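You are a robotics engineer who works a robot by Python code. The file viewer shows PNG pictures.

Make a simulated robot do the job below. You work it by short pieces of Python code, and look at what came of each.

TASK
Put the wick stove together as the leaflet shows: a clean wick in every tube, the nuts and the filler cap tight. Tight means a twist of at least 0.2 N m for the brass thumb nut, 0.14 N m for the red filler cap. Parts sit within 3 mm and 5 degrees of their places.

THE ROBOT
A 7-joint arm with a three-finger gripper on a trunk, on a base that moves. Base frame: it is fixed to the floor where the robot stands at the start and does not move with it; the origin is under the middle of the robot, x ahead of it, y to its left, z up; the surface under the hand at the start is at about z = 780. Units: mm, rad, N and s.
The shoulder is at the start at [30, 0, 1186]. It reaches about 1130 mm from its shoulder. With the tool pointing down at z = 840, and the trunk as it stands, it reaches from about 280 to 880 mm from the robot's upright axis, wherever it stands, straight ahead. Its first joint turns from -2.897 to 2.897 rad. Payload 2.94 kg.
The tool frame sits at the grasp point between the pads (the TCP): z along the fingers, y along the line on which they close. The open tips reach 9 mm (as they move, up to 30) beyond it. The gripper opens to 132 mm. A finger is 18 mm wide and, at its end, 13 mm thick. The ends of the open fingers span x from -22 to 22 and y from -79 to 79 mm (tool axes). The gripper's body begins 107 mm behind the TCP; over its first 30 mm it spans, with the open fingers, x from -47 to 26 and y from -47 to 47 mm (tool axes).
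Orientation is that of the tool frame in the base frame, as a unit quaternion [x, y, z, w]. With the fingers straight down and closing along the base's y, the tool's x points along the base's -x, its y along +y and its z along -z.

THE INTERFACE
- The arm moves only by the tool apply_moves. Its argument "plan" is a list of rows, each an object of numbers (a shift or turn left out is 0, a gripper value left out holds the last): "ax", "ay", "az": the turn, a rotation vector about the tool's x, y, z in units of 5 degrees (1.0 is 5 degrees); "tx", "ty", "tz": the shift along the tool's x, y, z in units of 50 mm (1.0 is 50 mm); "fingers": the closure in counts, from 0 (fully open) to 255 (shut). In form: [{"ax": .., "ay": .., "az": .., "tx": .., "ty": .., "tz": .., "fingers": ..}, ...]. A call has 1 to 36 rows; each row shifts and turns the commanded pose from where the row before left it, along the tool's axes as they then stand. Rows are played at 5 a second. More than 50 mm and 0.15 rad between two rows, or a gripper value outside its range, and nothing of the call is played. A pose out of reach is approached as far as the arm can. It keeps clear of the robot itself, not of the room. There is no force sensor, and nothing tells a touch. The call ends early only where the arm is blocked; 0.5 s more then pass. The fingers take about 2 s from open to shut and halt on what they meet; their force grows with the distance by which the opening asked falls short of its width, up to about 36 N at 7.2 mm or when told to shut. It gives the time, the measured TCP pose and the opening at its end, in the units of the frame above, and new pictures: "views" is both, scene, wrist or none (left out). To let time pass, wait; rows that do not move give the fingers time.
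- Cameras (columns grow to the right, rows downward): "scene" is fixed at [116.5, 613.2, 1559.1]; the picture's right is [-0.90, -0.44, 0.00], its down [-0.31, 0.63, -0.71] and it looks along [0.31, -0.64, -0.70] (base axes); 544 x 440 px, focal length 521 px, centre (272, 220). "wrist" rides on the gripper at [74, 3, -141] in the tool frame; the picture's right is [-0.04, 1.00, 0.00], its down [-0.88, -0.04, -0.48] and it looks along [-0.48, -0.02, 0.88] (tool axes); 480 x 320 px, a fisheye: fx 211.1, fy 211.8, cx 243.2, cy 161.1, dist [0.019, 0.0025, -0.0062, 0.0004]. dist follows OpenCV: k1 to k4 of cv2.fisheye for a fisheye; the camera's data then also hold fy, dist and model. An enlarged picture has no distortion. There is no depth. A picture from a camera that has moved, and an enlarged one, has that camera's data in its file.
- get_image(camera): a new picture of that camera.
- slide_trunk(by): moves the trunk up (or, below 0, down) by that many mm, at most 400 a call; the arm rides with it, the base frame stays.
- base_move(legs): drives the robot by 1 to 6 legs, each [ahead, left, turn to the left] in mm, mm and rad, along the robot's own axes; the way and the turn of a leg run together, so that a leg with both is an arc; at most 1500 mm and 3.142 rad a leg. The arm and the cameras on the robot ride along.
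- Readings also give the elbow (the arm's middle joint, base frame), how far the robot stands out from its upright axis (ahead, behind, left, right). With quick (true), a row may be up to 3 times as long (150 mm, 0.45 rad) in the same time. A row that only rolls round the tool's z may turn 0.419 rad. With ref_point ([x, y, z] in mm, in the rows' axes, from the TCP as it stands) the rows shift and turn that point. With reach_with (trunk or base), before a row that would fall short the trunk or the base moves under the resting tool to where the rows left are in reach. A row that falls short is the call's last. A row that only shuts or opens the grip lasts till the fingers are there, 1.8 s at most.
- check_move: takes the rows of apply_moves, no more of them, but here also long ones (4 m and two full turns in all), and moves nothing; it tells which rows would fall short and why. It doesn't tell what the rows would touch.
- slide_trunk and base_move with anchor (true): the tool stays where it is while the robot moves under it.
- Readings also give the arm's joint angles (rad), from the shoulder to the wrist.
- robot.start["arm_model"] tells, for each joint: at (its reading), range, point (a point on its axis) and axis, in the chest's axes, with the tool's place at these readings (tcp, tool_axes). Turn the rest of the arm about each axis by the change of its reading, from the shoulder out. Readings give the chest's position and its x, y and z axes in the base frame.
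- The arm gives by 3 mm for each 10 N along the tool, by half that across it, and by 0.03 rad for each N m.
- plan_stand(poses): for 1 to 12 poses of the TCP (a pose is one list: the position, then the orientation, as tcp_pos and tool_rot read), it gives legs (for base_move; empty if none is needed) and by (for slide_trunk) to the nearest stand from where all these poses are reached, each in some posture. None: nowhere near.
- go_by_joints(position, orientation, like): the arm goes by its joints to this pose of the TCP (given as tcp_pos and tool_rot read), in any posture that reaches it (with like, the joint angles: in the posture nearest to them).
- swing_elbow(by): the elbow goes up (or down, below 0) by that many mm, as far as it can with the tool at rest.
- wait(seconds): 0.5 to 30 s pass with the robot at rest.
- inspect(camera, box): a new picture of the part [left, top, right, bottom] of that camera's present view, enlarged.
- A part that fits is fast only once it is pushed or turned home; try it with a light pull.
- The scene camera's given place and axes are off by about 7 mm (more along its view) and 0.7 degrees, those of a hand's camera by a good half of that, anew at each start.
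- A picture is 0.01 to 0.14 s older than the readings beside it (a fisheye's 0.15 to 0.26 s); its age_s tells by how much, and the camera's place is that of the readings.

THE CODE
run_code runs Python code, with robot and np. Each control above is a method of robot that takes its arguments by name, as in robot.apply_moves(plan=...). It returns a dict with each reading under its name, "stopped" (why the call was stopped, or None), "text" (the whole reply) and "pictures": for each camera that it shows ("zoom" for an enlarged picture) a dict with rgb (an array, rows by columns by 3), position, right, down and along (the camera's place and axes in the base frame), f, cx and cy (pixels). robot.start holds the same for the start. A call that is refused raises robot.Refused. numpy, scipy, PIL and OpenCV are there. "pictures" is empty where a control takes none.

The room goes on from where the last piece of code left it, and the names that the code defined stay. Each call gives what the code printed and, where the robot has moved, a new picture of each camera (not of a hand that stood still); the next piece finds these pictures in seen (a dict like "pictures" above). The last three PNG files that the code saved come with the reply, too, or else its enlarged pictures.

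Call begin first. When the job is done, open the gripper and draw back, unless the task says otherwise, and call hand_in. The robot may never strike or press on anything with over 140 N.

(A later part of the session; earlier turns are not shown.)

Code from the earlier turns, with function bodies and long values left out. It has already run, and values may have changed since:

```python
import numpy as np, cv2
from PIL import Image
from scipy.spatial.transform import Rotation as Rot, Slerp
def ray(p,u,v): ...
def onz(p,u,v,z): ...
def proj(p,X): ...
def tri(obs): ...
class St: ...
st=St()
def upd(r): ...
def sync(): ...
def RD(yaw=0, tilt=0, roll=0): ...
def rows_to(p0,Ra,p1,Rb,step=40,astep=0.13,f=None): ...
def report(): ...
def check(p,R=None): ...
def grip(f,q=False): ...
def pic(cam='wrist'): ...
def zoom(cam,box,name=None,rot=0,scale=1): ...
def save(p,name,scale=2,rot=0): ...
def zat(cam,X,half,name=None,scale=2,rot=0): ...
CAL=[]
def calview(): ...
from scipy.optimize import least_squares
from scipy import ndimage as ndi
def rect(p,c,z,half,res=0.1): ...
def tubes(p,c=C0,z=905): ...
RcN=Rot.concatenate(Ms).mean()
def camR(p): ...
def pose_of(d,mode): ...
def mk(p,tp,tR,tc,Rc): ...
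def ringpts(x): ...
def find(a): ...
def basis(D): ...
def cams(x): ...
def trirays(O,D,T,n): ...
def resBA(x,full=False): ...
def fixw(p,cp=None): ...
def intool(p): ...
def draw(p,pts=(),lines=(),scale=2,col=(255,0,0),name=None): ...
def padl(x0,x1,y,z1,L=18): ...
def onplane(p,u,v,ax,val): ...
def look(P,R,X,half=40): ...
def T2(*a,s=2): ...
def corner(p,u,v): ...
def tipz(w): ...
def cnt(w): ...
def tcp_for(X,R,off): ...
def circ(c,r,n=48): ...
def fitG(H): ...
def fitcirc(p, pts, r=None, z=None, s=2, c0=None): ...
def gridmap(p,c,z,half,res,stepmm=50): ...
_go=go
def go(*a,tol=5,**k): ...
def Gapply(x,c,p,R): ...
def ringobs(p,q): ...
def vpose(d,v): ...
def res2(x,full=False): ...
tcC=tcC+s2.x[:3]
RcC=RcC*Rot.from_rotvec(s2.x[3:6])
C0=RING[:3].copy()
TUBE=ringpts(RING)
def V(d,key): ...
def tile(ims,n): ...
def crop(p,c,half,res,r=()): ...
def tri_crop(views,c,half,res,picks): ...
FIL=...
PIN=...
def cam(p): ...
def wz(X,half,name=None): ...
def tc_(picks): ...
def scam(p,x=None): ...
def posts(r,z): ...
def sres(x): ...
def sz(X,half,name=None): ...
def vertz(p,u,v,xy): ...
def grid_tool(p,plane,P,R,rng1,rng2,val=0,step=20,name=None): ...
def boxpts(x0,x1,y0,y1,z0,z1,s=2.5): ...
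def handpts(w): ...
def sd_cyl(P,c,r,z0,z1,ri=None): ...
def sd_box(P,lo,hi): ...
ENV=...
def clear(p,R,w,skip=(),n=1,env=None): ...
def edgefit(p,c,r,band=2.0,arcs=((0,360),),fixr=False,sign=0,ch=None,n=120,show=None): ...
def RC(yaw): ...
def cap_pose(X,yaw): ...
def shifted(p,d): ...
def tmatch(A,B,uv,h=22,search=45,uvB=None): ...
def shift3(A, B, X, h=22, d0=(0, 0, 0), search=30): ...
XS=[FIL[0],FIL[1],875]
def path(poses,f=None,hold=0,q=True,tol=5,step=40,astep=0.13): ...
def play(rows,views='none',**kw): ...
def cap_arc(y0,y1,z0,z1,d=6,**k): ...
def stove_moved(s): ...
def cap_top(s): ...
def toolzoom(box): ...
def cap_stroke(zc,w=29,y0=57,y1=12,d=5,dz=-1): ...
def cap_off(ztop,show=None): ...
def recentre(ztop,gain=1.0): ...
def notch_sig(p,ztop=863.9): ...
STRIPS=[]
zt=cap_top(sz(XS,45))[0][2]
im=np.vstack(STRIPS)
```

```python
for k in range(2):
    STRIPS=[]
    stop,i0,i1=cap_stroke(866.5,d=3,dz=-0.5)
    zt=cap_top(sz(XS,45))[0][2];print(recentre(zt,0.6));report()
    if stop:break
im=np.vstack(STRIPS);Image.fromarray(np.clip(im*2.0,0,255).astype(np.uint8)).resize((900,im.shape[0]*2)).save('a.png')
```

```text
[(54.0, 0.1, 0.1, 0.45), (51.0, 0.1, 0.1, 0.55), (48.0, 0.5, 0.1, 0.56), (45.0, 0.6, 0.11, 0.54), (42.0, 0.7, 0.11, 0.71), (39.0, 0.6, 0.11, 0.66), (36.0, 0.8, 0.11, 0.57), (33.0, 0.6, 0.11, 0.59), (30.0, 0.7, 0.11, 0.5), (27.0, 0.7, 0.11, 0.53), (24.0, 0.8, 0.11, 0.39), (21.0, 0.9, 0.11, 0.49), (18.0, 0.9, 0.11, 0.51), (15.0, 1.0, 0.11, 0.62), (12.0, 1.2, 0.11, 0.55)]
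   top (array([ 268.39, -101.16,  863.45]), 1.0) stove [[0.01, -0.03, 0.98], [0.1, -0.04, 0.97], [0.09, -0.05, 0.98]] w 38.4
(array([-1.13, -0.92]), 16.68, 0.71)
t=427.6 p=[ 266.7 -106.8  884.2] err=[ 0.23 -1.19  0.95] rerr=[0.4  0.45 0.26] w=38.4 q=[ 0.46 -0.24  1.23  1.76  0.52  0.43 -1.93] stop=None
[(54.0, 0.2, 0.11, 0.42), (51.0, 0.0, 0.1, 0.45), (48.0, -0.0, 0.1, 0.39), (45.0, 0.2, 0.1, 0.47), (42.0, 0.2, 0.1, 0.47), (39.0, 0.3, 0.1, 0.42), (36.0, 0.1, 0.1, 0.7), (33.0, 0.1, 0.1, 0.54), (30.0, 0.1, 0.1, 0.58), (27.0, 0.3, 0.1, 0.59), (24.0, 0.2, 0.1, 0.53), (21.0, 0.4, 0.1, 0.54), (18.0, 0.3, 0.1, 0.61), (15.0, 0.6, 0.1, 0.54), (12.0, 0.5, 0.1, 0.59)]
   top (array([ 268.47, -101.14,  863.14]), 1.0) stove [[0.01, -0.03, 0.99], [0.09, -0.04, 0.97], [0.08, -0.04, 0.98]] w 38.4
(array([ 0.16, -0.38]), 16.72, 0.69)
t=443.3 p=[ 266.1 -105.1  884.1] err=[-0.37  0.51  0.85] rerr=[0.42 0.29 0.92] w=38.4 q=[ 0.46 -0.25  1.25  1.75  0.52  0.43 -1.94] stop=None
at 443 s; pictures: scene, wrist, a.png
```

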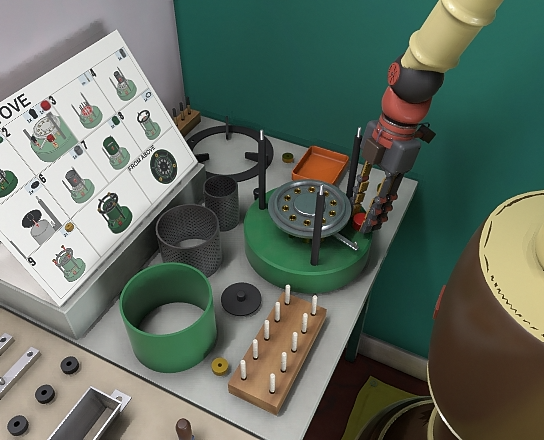

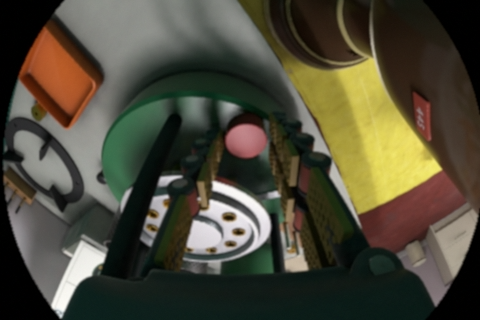

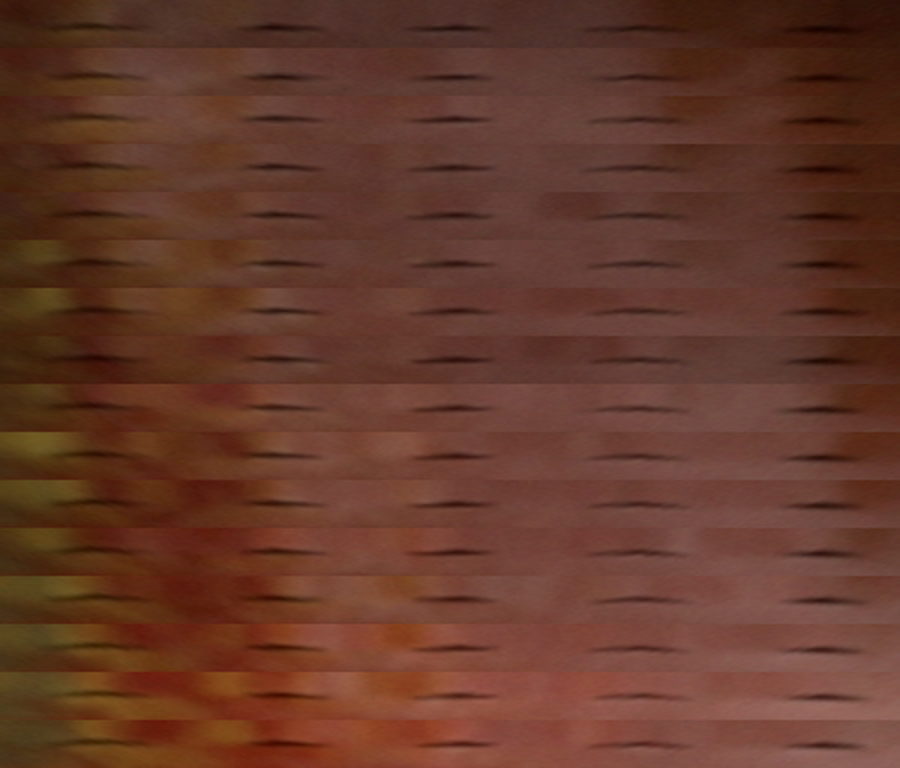

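```python
for k in range(2):
    STRIPS=[]
    stop,i0,i1=cap_stroke(865.5,d=3,dz=-0.5)
    zt=cap_top(sz(XS,45))[0][2];print(recentre(zt,0.6));report()
    if stop:break
im=np.vstack(STRIPS);Image.fromarray(np.clip(im*2.0,0,255).astype(np.uint8)).resize((900,im.shape[0]*2)).save('a.png')
```

```text
[(54.0, 0.1, 0.09, 0.67), (51.0, 0.2, 0.09, 0.85), (48.0, -0.2, 0.09, 1.14), (45.0, 0.4, 0.09, 0.99), (42.0, 0.8, 0.09, 1.05), (39.0, 1.7, 0.09, 1.1), (36.0, 3.2, 0.09, 1.03), (33.0, 5.9, 0.09, 1.01), (30.0, 7.6, 0.08, 1.11), (27.0, 10.3, 0.08, 0.78), (24.0, 13.0, 0.08, 1.19)]
   top (array([ 268.4 , -101.15,  863.03]), 1.0) stove [[0.01, -0.03, 0.99], [0.07, -0.03, 0.97], [0.08, -0.04, 0.99]] w 39.2
(array([ 0.07, -0.66]), 16.64, 0.68)
t=456.1 p=[ 265.4 -105.2  883. ] err=[-1.07  0.41  0.75] rerr=[0.38 0.41 0.67] w=39.2 q=[ 0.46 -0.26  1.26  1.74  0.52  0.44 -1.93] stop=None
at 456 s; pictures: scene, wrist, a.png
```

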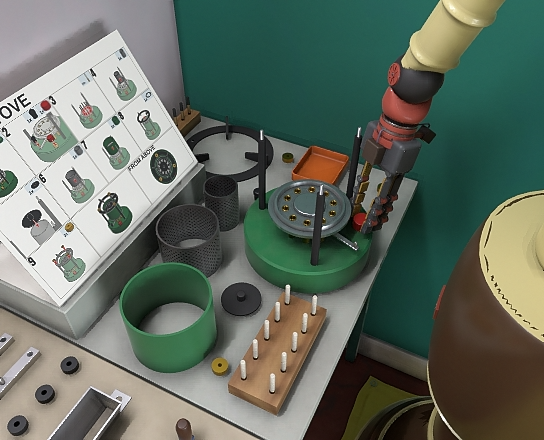

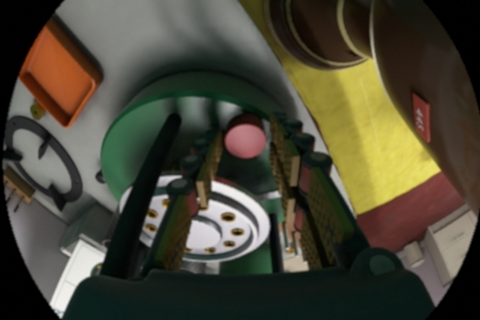

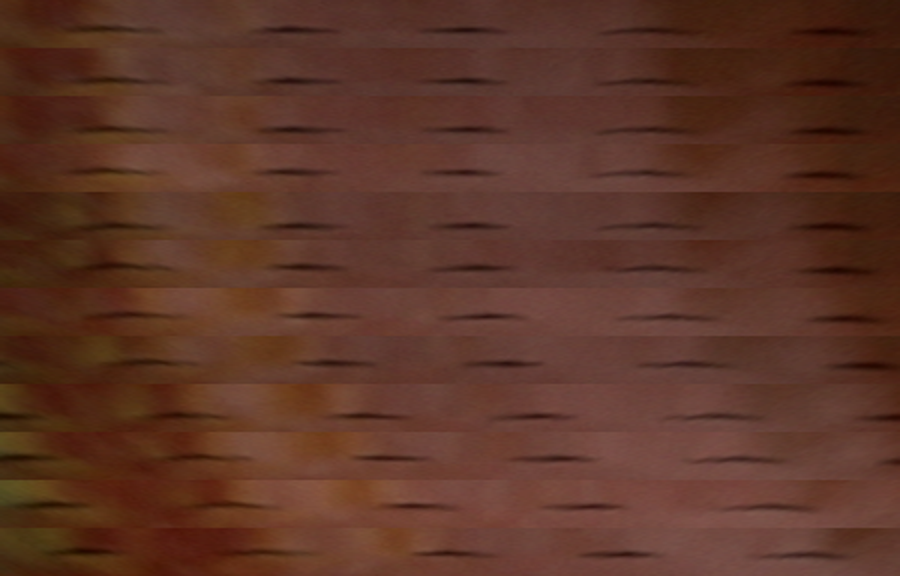

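```python
STRIPS=[]
stop,i0,i1=cap_stroke(865.3,w=28,y0=57,y1=33,d=3,dz=0)
lags=[]
for y in (54,51,48,45,42,39):
    go(*cap_pose([FIL[0],FIL[1],865.3],y),hold=2,q=True);pz=pic('wrist');lags.append(np.degrees((camR(pz)*RcN.inv()*st.cR.inv()).as_rotvec())[2])
print('open-hand lag',np.round(lags,2))
print(clear(*cap_pose([FIL[0],FIL[1],890],39),39))
go(*cap_pose([FIL[0],FIL[1],910],39),step=10)
go(*cap_pose([FIL[0],FIL[1],1080],39))
s_=sz(XS,45,'a.png');print(cap_top(s_),stove_moved(s_))
```

```text
[(54.0, 1.6, 0.08, 1.3), (51.0, 2.2, 0.08, 1.07), (48.0, 2.5, 0.08, 0.81), (45.0, 4.5, 0.08, 1.22), (42.0, 7.4, 0.08, 1.06), (39.0, 10.2, 0.08, 0.95), (36.0, 13.4, 0.08, 1.27)]
   top (array([ 268.33, -101.17,  863.02]), 1.0) stove [[0.0, -0.03, 0.99], [0.07, -0.03, 0.98], [0.06, -0.04, 0.99]] w 38.9
open-hand lag [0.88 0.81 0.73 0.84 0.67 0.66]
(10.6, 'pair', 'plate')
t=470.9 p=[ 265.  -103.9  927.1] err=[-0.18  0.82  0.35] rerr=[0.42 0.68 0.79] w=38.9 q=[ 0.44 -0.34  1.14  1.88  0.48  0.43 -1.56] stop=None
t=472.4 p=[ 266.2 -104.4 1098.1] err=[1.02 0.32 1.35] rerr=[0.4  0.43 0.66] w=38.9 q=[ 0.44 -0.53  0.84  1.96  0.27  0.81 -1.31] stop=None
(array([ 268.51, -101.13,  862.91]), 1.0) [[0.0, -0.03, 0.98], [0.08, -0.03, 0.97], [0.07, -0.04, 0.98]]
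at 472 s; pictures: scene, wrist, a.png
```

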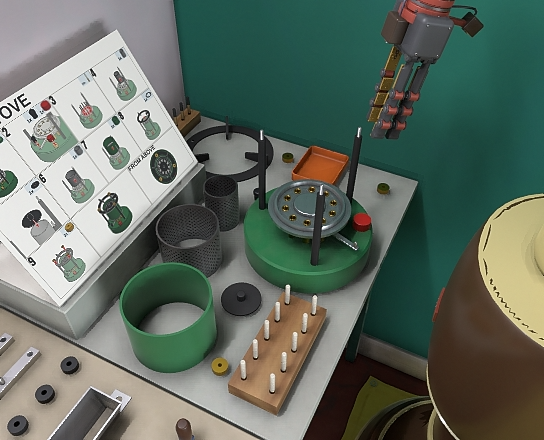

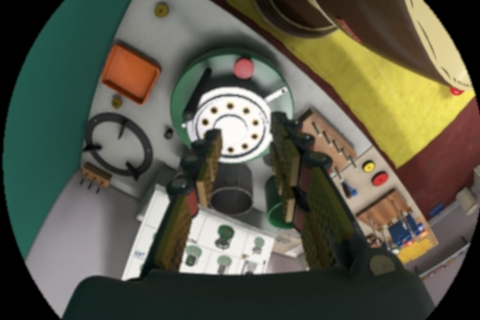

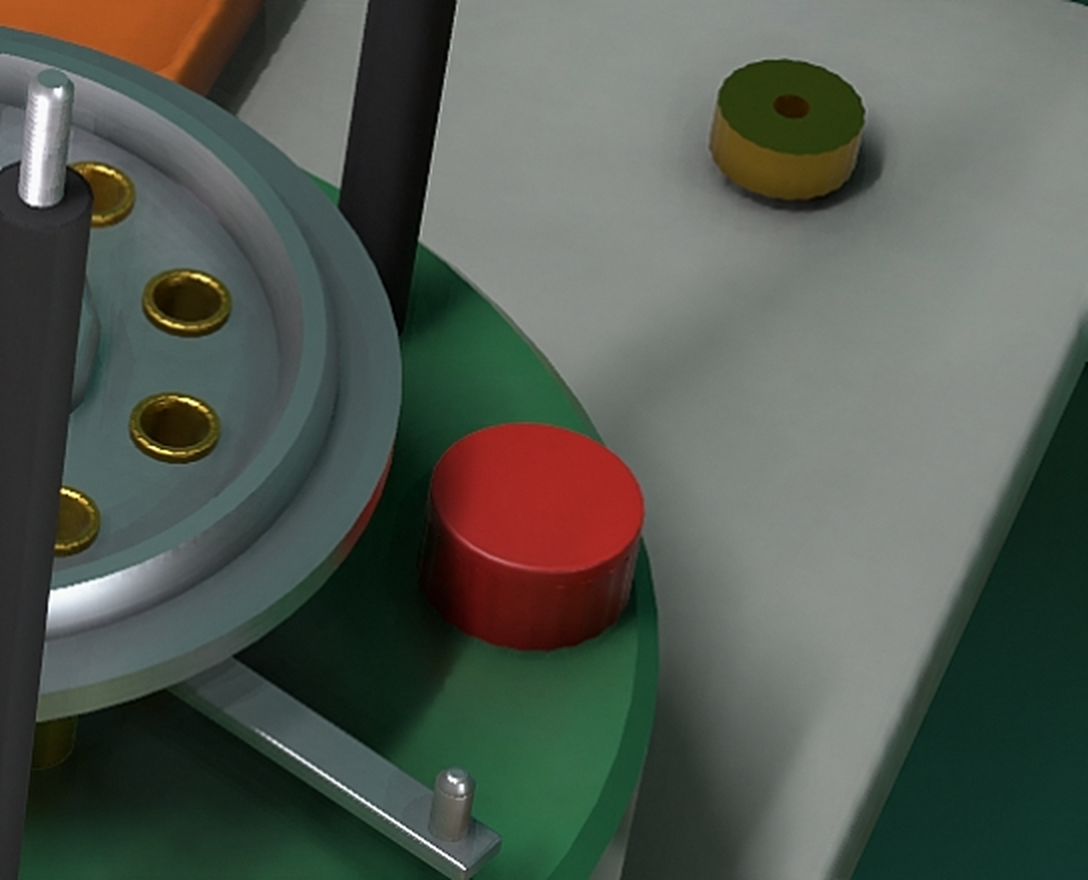

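```python
def resync(n=6,amp=6):
    p0=st.cp.copy();E=[];ER=[]
    for i in range(n):
        d=np.zeros(3) if i==n-1 else amp*np.array([np.cos(i*2.1),np.sin(i*2.1),0.6*(i%2)])
        _go(p0+d,hold=1,q=True);E.append(st.p-st.cp);ER.append((st.R*st.cR.inv()).as_rotvec())
    e=np.mean(E,0);er=np.mean(ER,0);st.cp=st.cp+e;R0_=st.cR;st.cR=Rot.from_rotvec(er)*st.cR
    _go(p0,R0_,q=True);print('resync',e,np.degrees(er))
resync()
go(*cap_pose([FIL[0],FIL[1],910],40),q=True)
go(*cap_pose([FIL[0],FIL[1],885],40),step=10,hold=2,q=True)
go(*cap_pose([FIL[0],FIL[1],866],40),step=6,hold=2);print(recentre(863))
cap_arc(40,57,866,866,d=4,hold=2);print(recentre(863,0.6))
STRIPS=[]
stop,i0,i1=cap_stroke(866,w=0,y0=57,y1=27,d=3,dz=0)
lags=[]
for y in (54,51,48,45,42,39):
    go(*cap_pose([FIL[0],FIL[1],866],y),hold=2,q=True);pz=pic('wrist');lags.append(np.degrees((camR(pz)*RcN.inv()*st.cR.inv()).as_rotvec())[2])
print('open-hand lag',np.round(lags,2))
```

```text
resync [ 1.71 -0.63  1.16] [0.44 0.5  0.67]
t=482.5 p=[ 265.4 -105.5  882.7] err=[ 0.15 -0.72 -0.05] rerr=[-0.04  0.13  0.23] w=38.9 q=[ 0.44 -0.33  1.25  1.81  0.55  0.37 -1.65] stop=None
(array([ 0.21, -0.48]), 16.55, 0.72)
(array([ 0.47, -0.56]), 16.7, 0.73)
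[(54.0, 1.9, 0.08, 0.59), (51.0, 4.7, 0.08, 0.76), (48.0, 8.0, 0.07, 0.82), (45.0, 10.9, 0.07, 1.02), (42.0, 13.6, 0.07, 0.86)]
   top (array([ 268.36, -101.16,  863.01]), 1.0) stove [[-0.0, -0.02, 0.99], [0.07, -0.03, 0.98], [0.06, -0.04, 0.99]] w 39.2
open-hand lag [0.35 0.21 0.19 0.19 0.18 0.23]
at 497 s; pictures: scene, wrist, 1301_zoom.png, 1302_zoom.png, 1306_zoom.png
```

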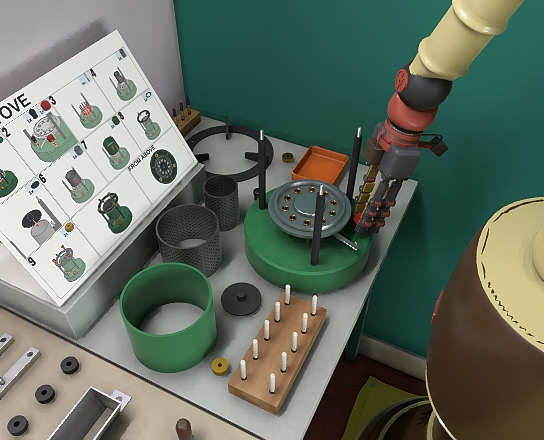

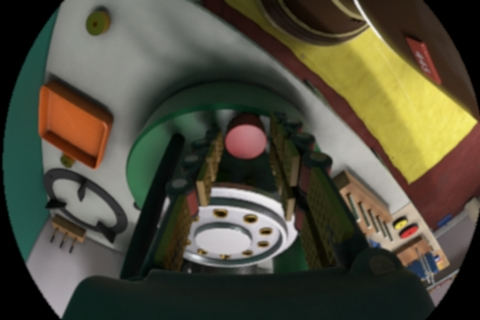

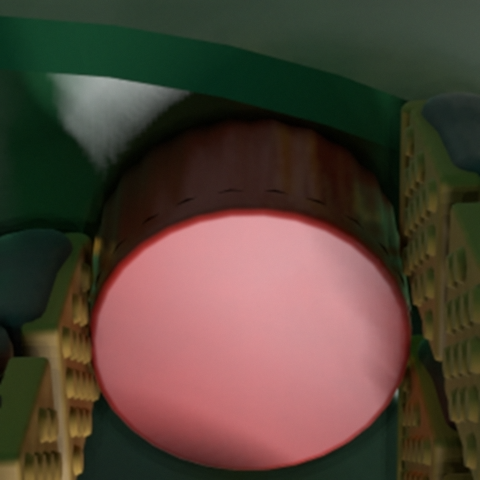

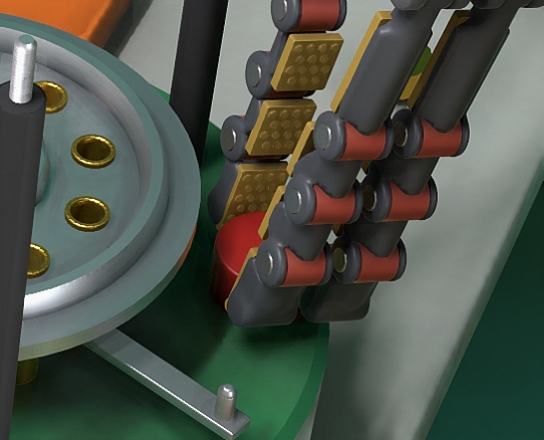

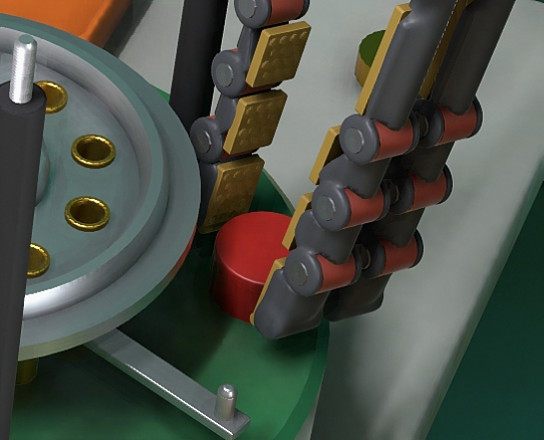

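```python
go(*cap_pose([FIL[0],FIL[1],910],39),step=10,q=True)
go(*cap_pose([FIL[0],FIL[1],1080],39),q=True)
Xk=np.array([514,-143,800.])
KV=[]
go([480,-150,1100],RD(0),f=cnt(60),hold=3);KV.append(wz(Xk,18))
go([560,-190,1000],RD(0),hold=3);KV.append(wz(Xk,20))
go([530,-175,920],RD(0),hold=3);KV.append(wz(Xk,22))
go([530,-200,920],RD(60,-15),hold=3);KV.append(wz(Xk,22))
tile([p['rgb'] for p in KV],2).save('a.png')
sK=sz(Xk,45,'b.png')
```

```text
t=502.9 p=[ 479.7 -148.8 1101.6] err=[-0.3  1.2  1.6] rerr=[-0.11  0.    0.23] w=60.2 q=[ 0.26  0.09  0.65  1.38 -0.    1.01 -0.27] stop=None
t=504.4 p=[ 560.3 -188.6 1002. ] err=[0.3 1.4 2. ] rerr=[-0.11  0.11  0.23] w=60.2 q=[ 0.29  0.41  0.63  1.15 -0.    0.95 -0.29] stop=None
t=505.6 p=[ 530.2 -175.   920.7] err=[0.2 0.  0.7] rerr=[-0.11  0.    0.23] w=60.2 q=[ 0.28  0.42  0.72  1.22 -0.    0.78 -0.28] stop=None
t=508.1 p=[ 529.7 -200.3  921.7] err=[-0.3 -0.3  1.7] rerr=[ 0.09 -0.22  0.04] w=60.2 q=[ 0.43  0.4   0.78  1.19  0.38  0.79 -1.75] stop=None
at 508 s; pictures: scene, wrist, a.png, b.png
```

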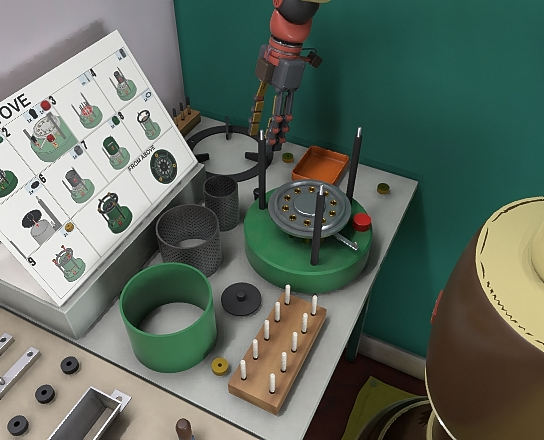

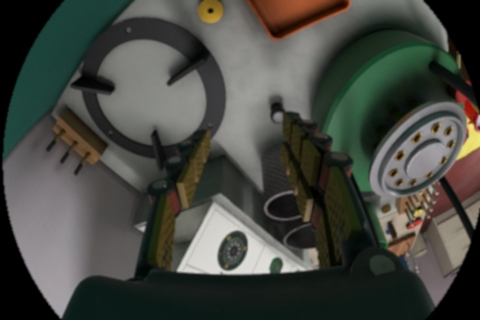

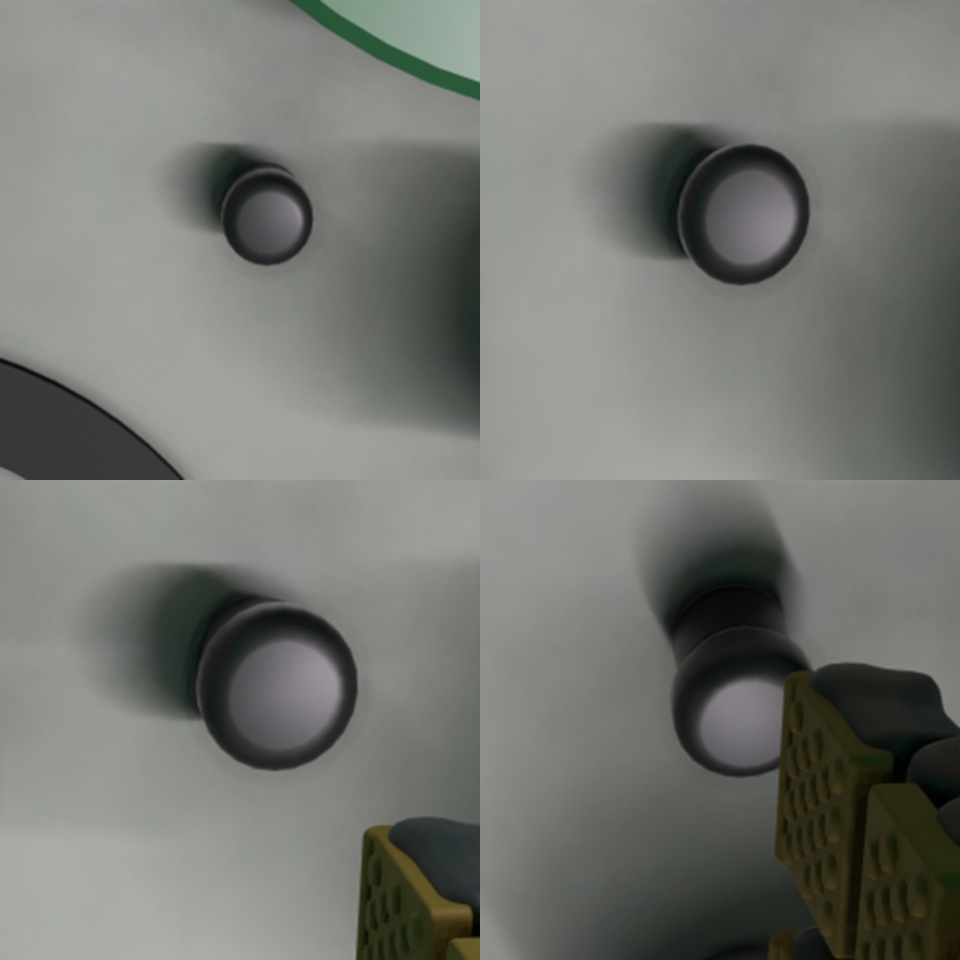

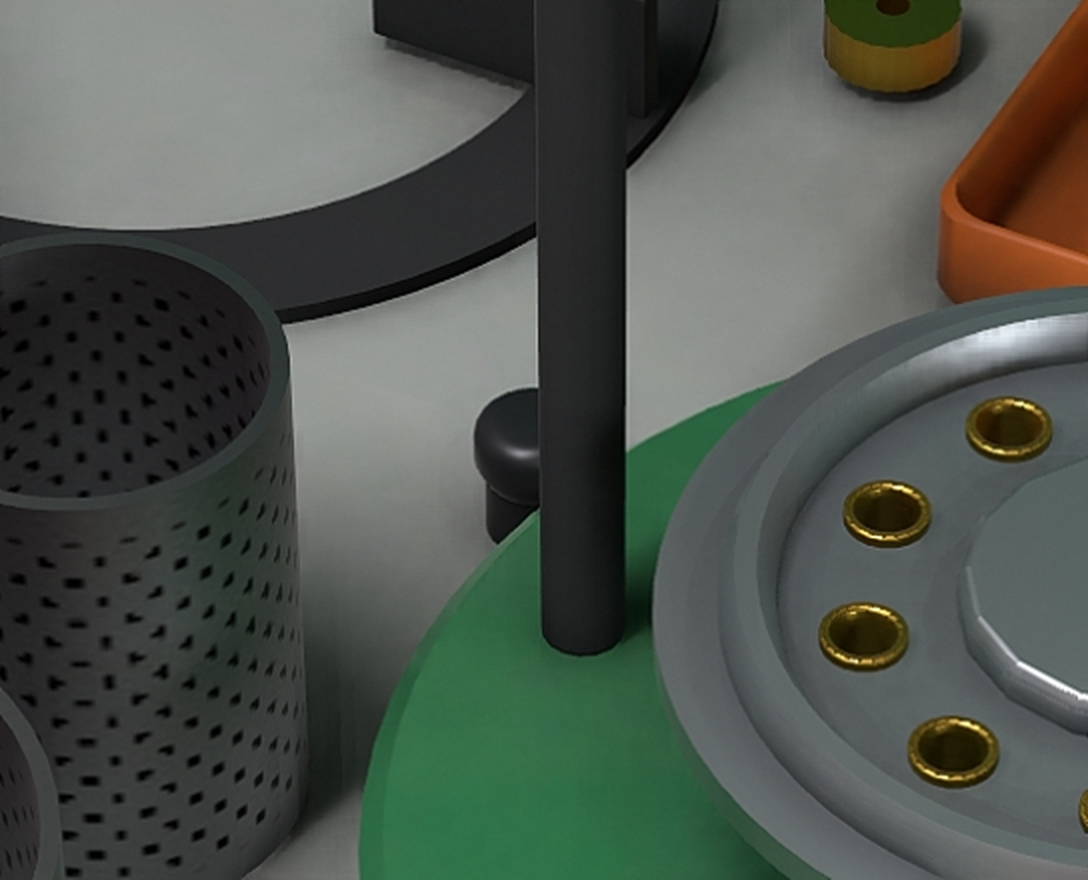

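```python
KH,e=tri([(KV[0],267.5,216.5),(KV[1],263.5,214.5),(KV[2],278,206.5),(KV[3],263,221.5)]);print(KH,e)
print(tri([(KV[0],270,220),(KV[1],270,216),(KV[2],284,214),(KV[3],266,243)]))
print([edgefit(p,KH,11,2) for p in KV[:3]])
print('stem',fitcirc(KV[3],[(672-480,636-480),(690-480,600-480),(735-480,584-480),(770-480,595-480),(782-480,612-480)],z=780,s=1))
# sleeves from the scene camera and an earlier wrist view
q1=sz([555,0,840],75,'a.png')
d=CAL[0];pw=V(d,'wide')
im=draw(pw,scale=2,name='b.png')
```

```text
[ 515.2  -141.45  798.32] [0.49, 1.3, 1.23, 0.32]
(array([ 515.23, -141.05,  803.21]), [0.36, 1.21, 1.16, 0.47])
[(array([ 516.39, -141.17,  798.32]), 11.0, 0.79), (array([ 516.16, -142.49,  798.32]), 11.2, 0.67), (array([ 514.17, -141.13,  798.32]), 11.43, 0.57)]
stem (array([ 514.77, -141.79,    8.88]), np.float64(0.11558154170202783))
at 508 s; pictures: a.png, b.png
```

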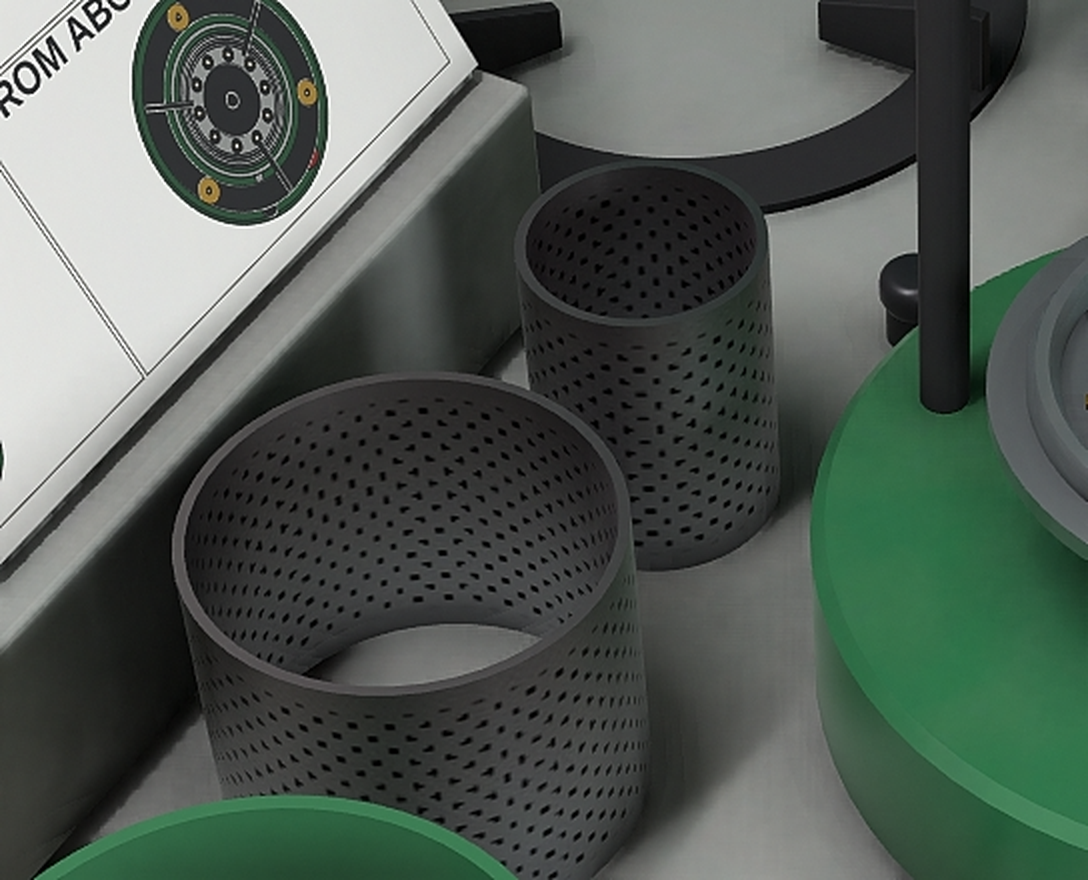

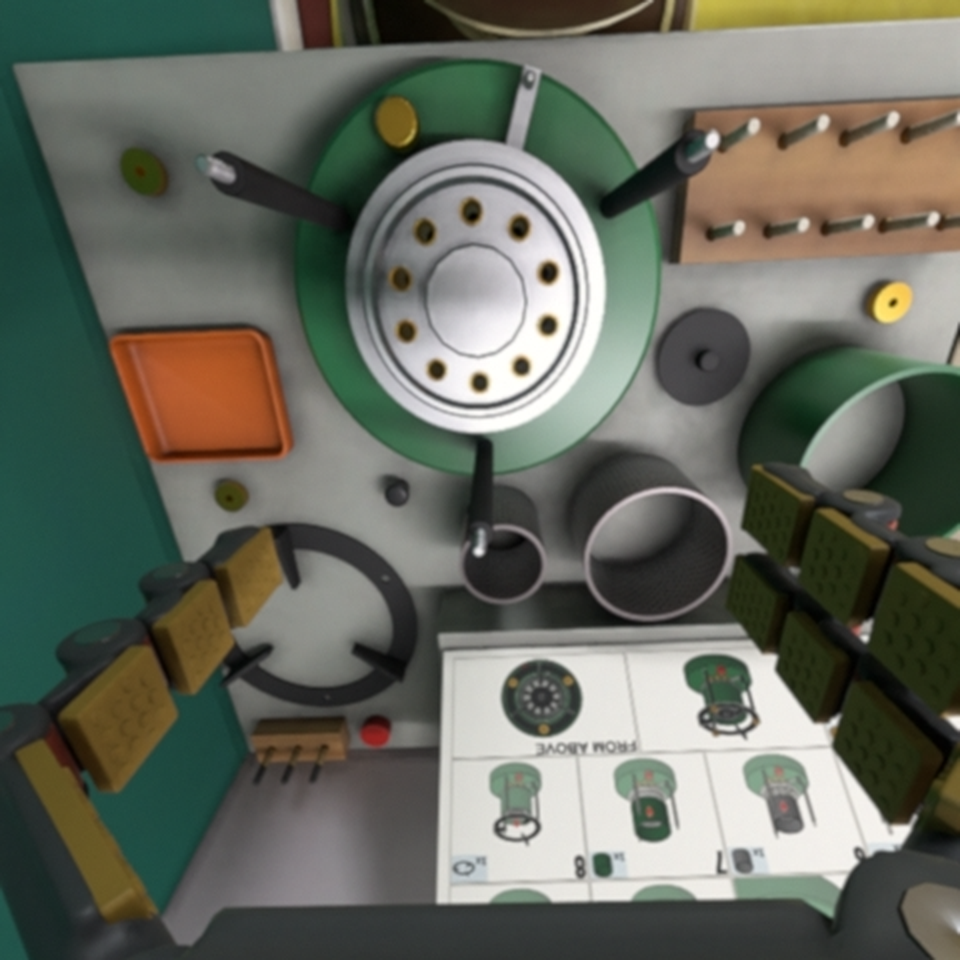

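```python
SI,e=tri([(q1,641/2,243/2),(pw,504/2,564/2)]);print(SI,e);SO,e=tri([(q1,402/2,533/2),(pw,658/2,553/2)]);print(SO,e)
print(edgefit(q1,SI,34,3),edgefit(q1,SO,59,3))
ENV['inner']=lambda P:sd_cyl(P,SI,35,780,SI[2]);ENV['outer']=lambda P:sd_cyl(P,SO,60,780,SO[2])
ENV['casing']=lambda P:sd_cyl(P,[482,232],76,780,900)
ENV['cap']=lambda P:sd_cyl(P,FIL,17,845,863)
ENV['wblock']=lambda P:sd_box(P,[260,85,780],[347,287,809])
ENV['tray']=lambda P:sd_box(P,[376,-362,780],[484,-230,805])
ENV['ring']=lambda P:sd_cyl(P,[660,-253],113,780,786)
Pk=np.array([515.2,-141.5,789+29])
for y in (0,-20,20,45): print(y,clear(Pk,RD(y),32,n=4,skip=('table',)))
for y in (-40,-18,0,20): print(y,clear(np.array([*PIN[:2],866+9+29]),RD(y),32,n=4,skip=('pin',)))
go([530,-190,920],RD(0),f=cnt(32),q=True)
go(Pk+[0,0,40],hold=3)
p=wz(KH,30);print(edgefit(p,[515.2,-141.5,799],11.2,2.5,show='a.png'))
```

```text
[550.41 -47.96 875.08] [0.44, 0.44]
[547.79  74.73 872.39] [1.64, 1.64]
(array([549.8 , -47.93, 875.08]), 33.47, 0.38) (array([547.33,  75.96, 872.39]), 59.95, 0.21)
0 [(15.5, 'pair', 'tank'), (22.2, 'pair', 'inner'), (27.3, 'pair', 'leaflet'), (36.8, 'body', 'post0')]
-20 [(20.6, 'pair', 'leaflet'), (26.4, 'pair', 'tank'), (27.5, 'pair', 'inner'), (35.0, 'cam', 'post0')]
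20 [(9.5, 'pair', 'tank'), (21.3, 'pair', 'inner'), (32.5, 'pair', 'leaflet'), (39.7, 'thumb', 'ring')]
45 [(11.4, 'pair', 'tank'), (32.2, 'pair', 'inner'), (33.7, 'thumb', 'leaflet'), (39.4, 'thumb', 'ring')]
-40 [(3.8, 'pair', 'plate'), (12.3, 'pair', 'wall'), (22.0, 'body', 'post1'), (25.4, 'pair', 'post1')]
-18 [(12.4, 'pair', 'plate'), (15.9, 'body', 'post1'), (19.9, 'pair', 'post1'), (21.8, 'pair', 'wall')]
0 [(18.4, 'thumb', 'plate'), (19.6, 'pair', 'plate'), (24.0, 'body', 'post1'), (26.6, 'pair', 'post1')]
20 [(9.4, 'thumb', 'plate'), (16.0, 'thumb', 'wall'), (20.4, 'body', 'post1'), (29.1, 'pair', 'plate')]
t=511.8 p=[ 514.8 -141.6  858.5] err=[-0.4 -0.1  0.5] rerr=[ 0.23 -0.11  0.11] w=31.8 q=[ 0.24  0.45  0.77  1.26  0.    0.66 -0.24] stop=None
(array([ 515.37, -140.77,  799.  ]), 10.98, 0.82)
at 512 s; pictures: scene, wrist, a.png
```

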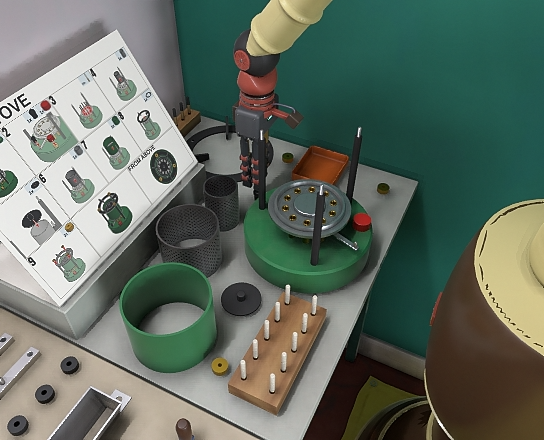

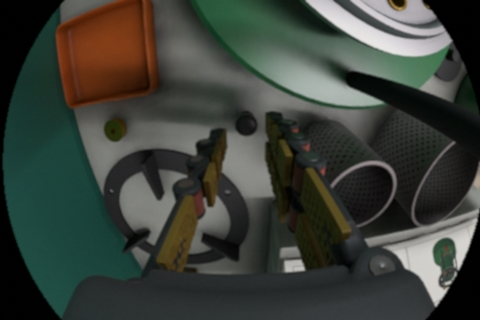

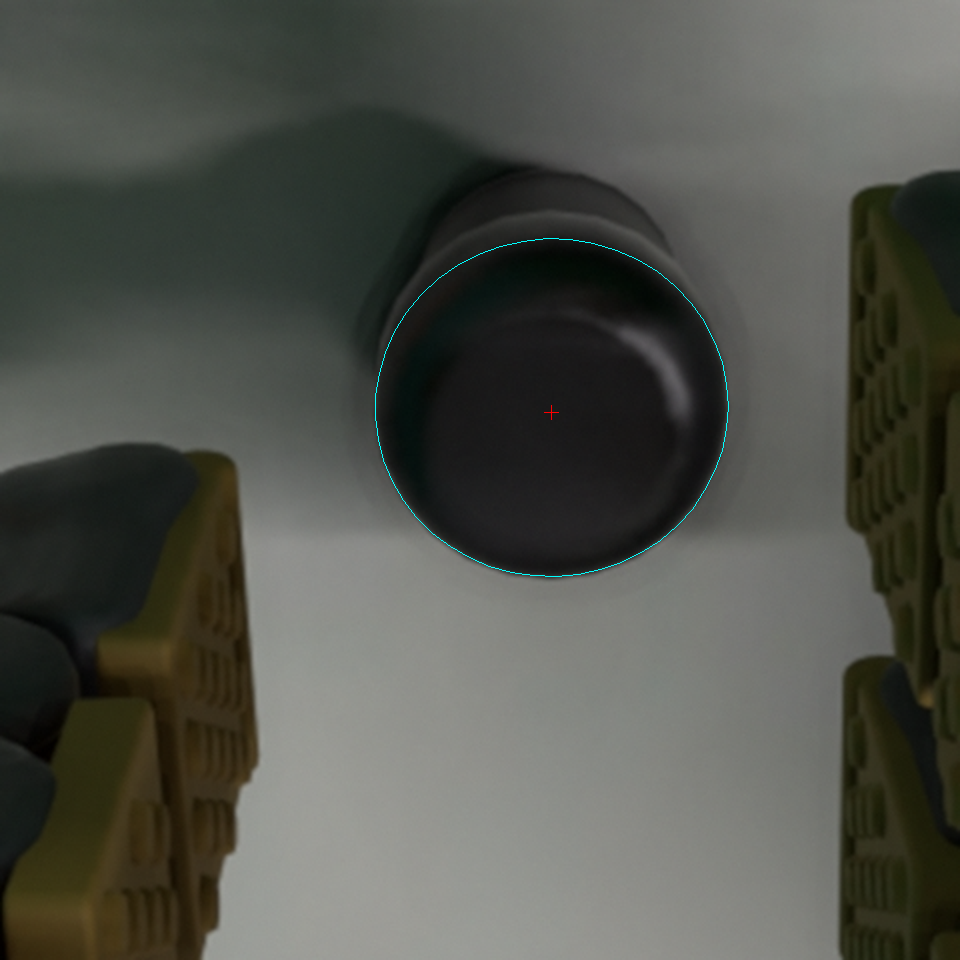

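```python
Pk=np.array([515.3,-141.2,818.5])
go(Pk+[0,0,15],step=15,q=True);go(Pk,step=5,hold=1)
grip(cnt(16));upd(robot.wait(seconds=0.5))
p=wz(KH,30);print(edgefit(p,[515.3,-141,799],11,2,arcs=((-70,70),),fixr=True))
go(Pk+[0,0,40],step=10,hold=3)
p=wz(KH+[0,0,40],30);k1_=edgefit(p,[515.3,-141,839],11,2,arcs=((-70,70),),fixr=True,show='a.png');print(k1_)
go([515,-141,1090],q=True)
go([PIN[0],PIN[1],1090],q=True)
go([PIN[0],PIN[1],980],q=True)
go([PIN[0],PIN[1],935],step=15,hold=3)
p=wz([*PIN[:2],890],35);draw(p,pts=[PIN],lines=[circ([*PIN[:2],935-38.5],9),circ([*PIN[:2],935-19.5],11),circ([*PIN[:2],866],3)],name='b.png')
s_=sz([*PIN[:2],890],45);draw(s_,pts=[PIN],lines=[circ([*PIN[:2],935-38.5],9),circ([*PIN[:2],935-19.5],11)],name='c.png')
```

```text
t=513.5 p=[ 515.4 -140.1  819.5] err=[0.1 1.1 1. ] rerr=[ 0.23 -0.11  0.11] w=31.8 q=[ 0.24  0.52  0.79  1.23  0.01  0.61 -0.24] stop=None
t=514.9 p=[ 515.8 -139.8  819.7] err=[0.5 1.4 1.2] rerr=[0.23 0.   0.11] w=21.2 q=[ 0.24  0.52  0.78  1.22  0.01  0.62 -0.24] stop=None
(array([ 516.21, -140.62,  799.  ]), 11.0, 0.83)
t=516.9 p=[ 516.  -140.8  860.4] err=[0.7 0.4 1.9] rerr=[0.23 0.   0.11] w=21.2 q=[ 0.23  0.45  0.76  1.26  0.    0.67 -0.24] stop=None
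(array([ 516.22, -140.69,  839.  ]), 11.0, 0.87)
t=524.1 p=[255.2 -25.7 933.7] err=[-1.05 -1.33 -1.3 ] rerr=[0.23 0.   0.11] w=21.2 q=[ 0.08 -0.28  0.93  2.01  0.01  0.48 -0.09] stop=None
at 524 s; pictures: scene, wrist, a.png, b.png, c.png
```

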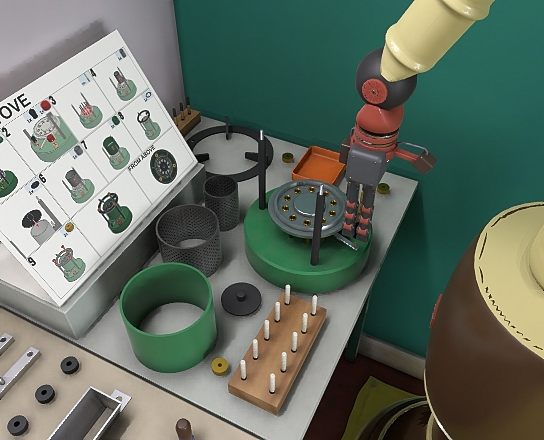

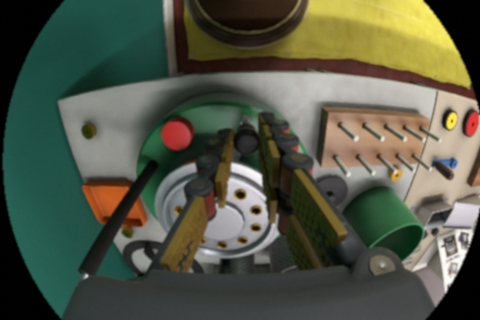

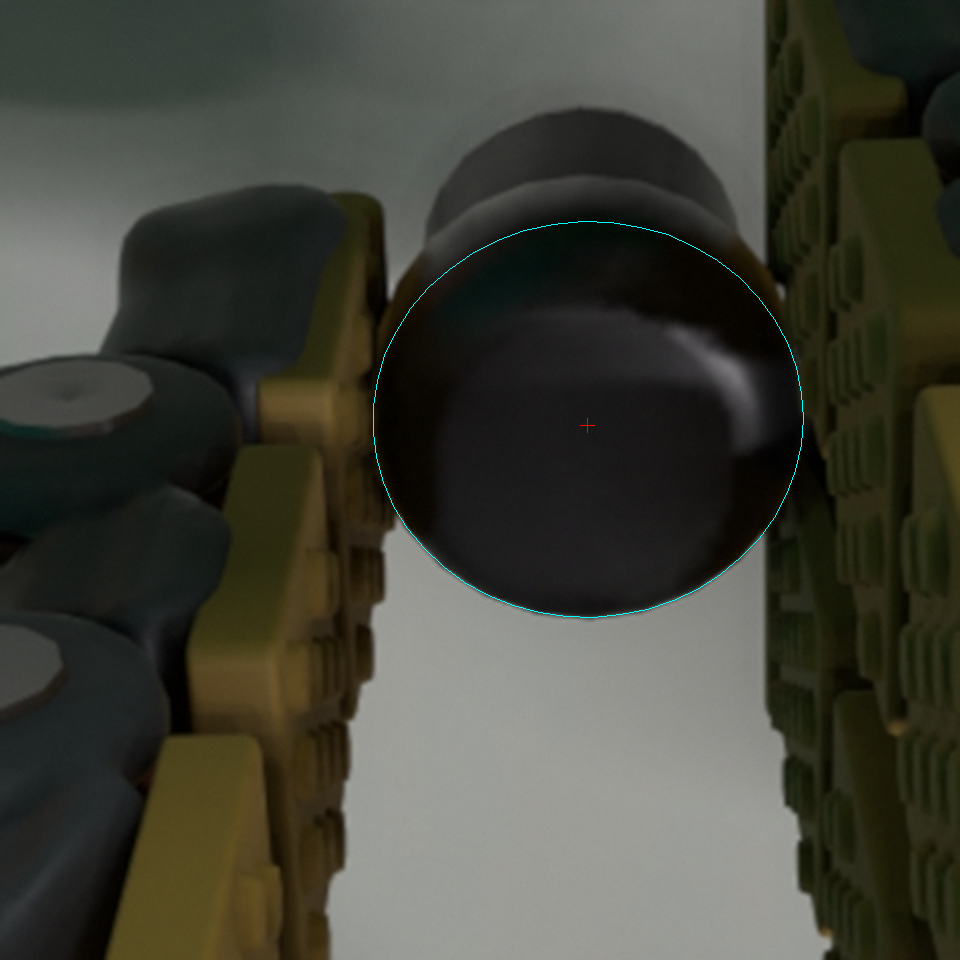

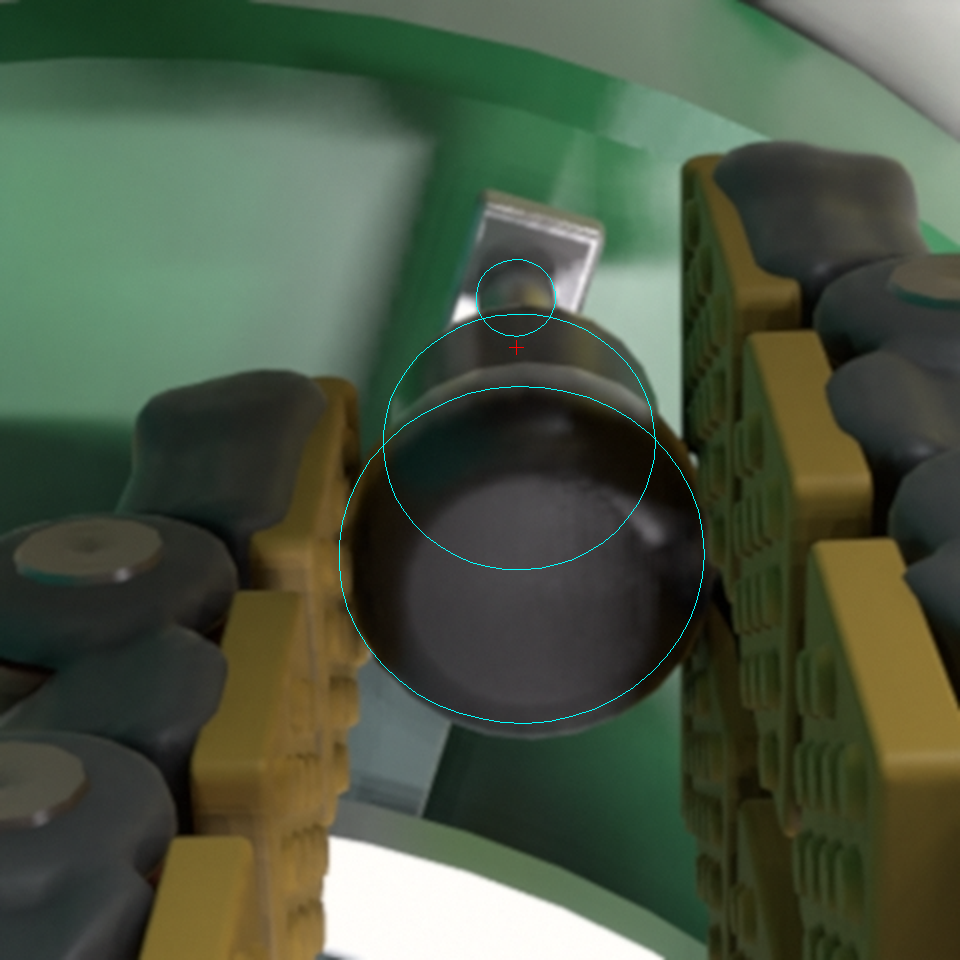

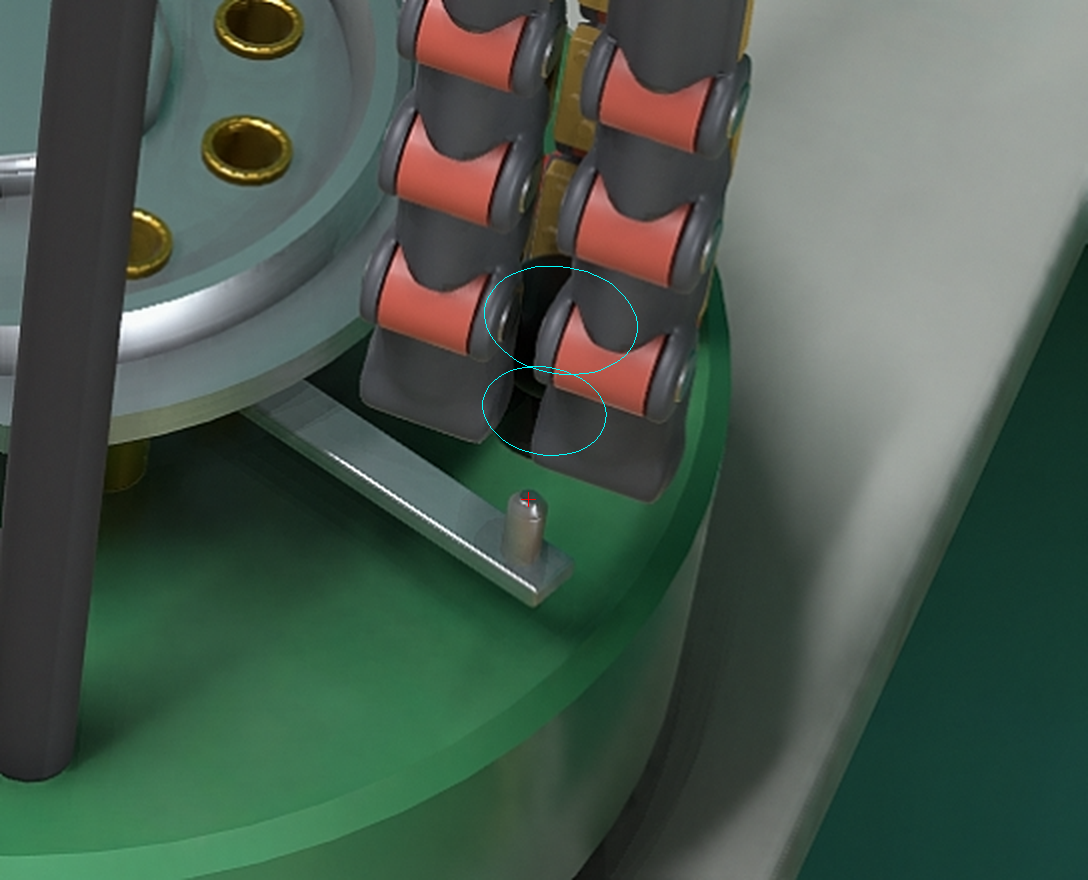

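```python
def handmask(p,w,pad=3):
    H,W=p['rgb'].shape[:2];m=np.zeros((H,W),np.uint8);q=intool(p);h=w/2;t=tipz(w)
    for xc,sg in((13,1),(-13,1),(0,-1)):
        for (y0,y1,z0,z1) in((h-0.5,h+14,t-26,t),(h,h+21,t-92,t-25),(h+3,45,-110,t-88)):
            c=np.array([[xc+a,sg*b,z] for a in(-11,11) for b in(y0,y1) for z in(z0,z1)]);uv=proj(q,c)
            cv2.fillConvexPoly(m,cv2.convexHull(np.clip(uv,-5000,5000).astype(np.int32)),1)
    return cv2.dilate(m,np.ones((2*pad+1,2*pad+1),np.uint8))>0
def tubefit(p,c,mask=None,band=2.0,r=6.72):
    c=np.array(c,float);a=np.radians(np.arange(0,360,6));H,W=p['rgb'].shape[:2]
    if 's' not in p or p['s'].shape!=(H,W):
        A=p['rgb'].astype(np.float32);p['s']=(A[...,0]-A[...,2])/(A[...,0]+A[...,2]+30)
    for it in range(3):
        rs=np.arange(-band,band+1e-6,0.05)+r
        X=np.stack([c[0]+np.cos(a)[:,None]*rs,c[1]+np.sin(a)[:,None]*rs,np.full((len(a),len(rs)),c[2])],-1)
        uv=proj(p,X.reshape(-1,3)).reshape(len(a),len(rs),2).astype(np.float32)
        ok=((uv[...,0]>2)&(uv[...,0]<W-2)&(uv[...,1]>2)&(uv[...,1]<H-2)).all(1)
        if mask is not None: ok&=~cv2.remap(mask.astype(np.uint8),uv[...,0],uv[...,1],cv2.INTER_NEAREST).any(1)
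        if ok.sum()<25: return None
        g=-ndi.gaussian_filter1d(cv2.remap(p['s'],uv[...,0]-.5,uv[...,1]-.5,cv2.INTER_CUBIC),4,axis=1,order=1,mode='nearest')
        k=g.argmax(1);ok&=(k>1)&(k<len(rs)-2)&(g.max(1)>0.006)
        if ok.sum()<20: return None
        E=X[np.arange(len(a)),k][ok]
        s=least_squares(lambda x:np.r_[np.hypot(E[:,0]-x[0],E[:,1]-x[1])-x[2],(x[2]-r)*0.7],[c[0],c[1],r],loss='cauchy',f_scale=0.12);c[:2]=s.x[:2];band=max(band*0.6,0.8)
    n=(np.abs(s.fun[:-1])<0.2).sum()
    return (c,s.x[2],n/60) if n>=30 else None
def locate(half=80,X=None,verbose=False,p=None):
    p=wz(C0 if X is None else X,half) if p is None else p;m=handmask(p,st.w);ob=[]
    for k in range(10):
        o=tubefit(p,TUBE[k],m)
        if o: ob.append((k,proj(p,o[0])[0],o[2],o[0]-TUBE[k],o[1]))
    if verbose: print([(o[0],np.round(o[3][:2],2).tolist(),round(o[4],2),round(o[2],2)) for o in ob])
    if not ob: return None
    R=camR(p)*RcC.inv();P=p['cp'];ks=[o[0] for o in ob];uv=np.array([o[1] for o in ob])
    mkq=lambda x:mk(p,P+x[:3],Rot.from_rotvec(x[3:])*R,tcC,RcC)
    f=lambda x:np.r_[((proj(mkq(x),TUBE[ks])-uv)/p['f']/0.0004).ravel(),x[:3]/1.2,x[3:]/0.0015]
    s=least_squares(f,np.zeros(6),x_scale=[1,1,1,.002,.002,.002],loss='soft_l1')
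    return dict(d=s.x[:3],R=Rot.from_rotvec(s.x[3:])*R,n=len(ob),rms=float(np.sqrt(np.mean(s.fun[:-6]**2))),p=mkq(s.x),rot=np.degrees(s.x[3:]))
L=locate(verbose=True);print(L['d'],L['rot'],L['n'],L['rms'])
draw(L['p'],lines=[circ(t,6.72) for t in TUBE]+[circ([*PIN[:2],866],3),circ([*FIL[:2],863],16.7)],name='a.png')
```

```text
[(1, [-0.01, 0.45], np.float64(6.64), np.float64(0.67)), (2, [-0.01, 0.4], np.float64(6.61), np.float64(0.72)), (3, [-0.08, 0.33], np.float64(6.51), np.float64(0.58)), (4, [-0.05, 0.42], np.float64(6.56), np.float64(0.68))]
[ 0.03 -0.37  0.05] [-0.    0.01 -0.02] 4 0.3304905836837422
at 524 s; pictures: a.png
```

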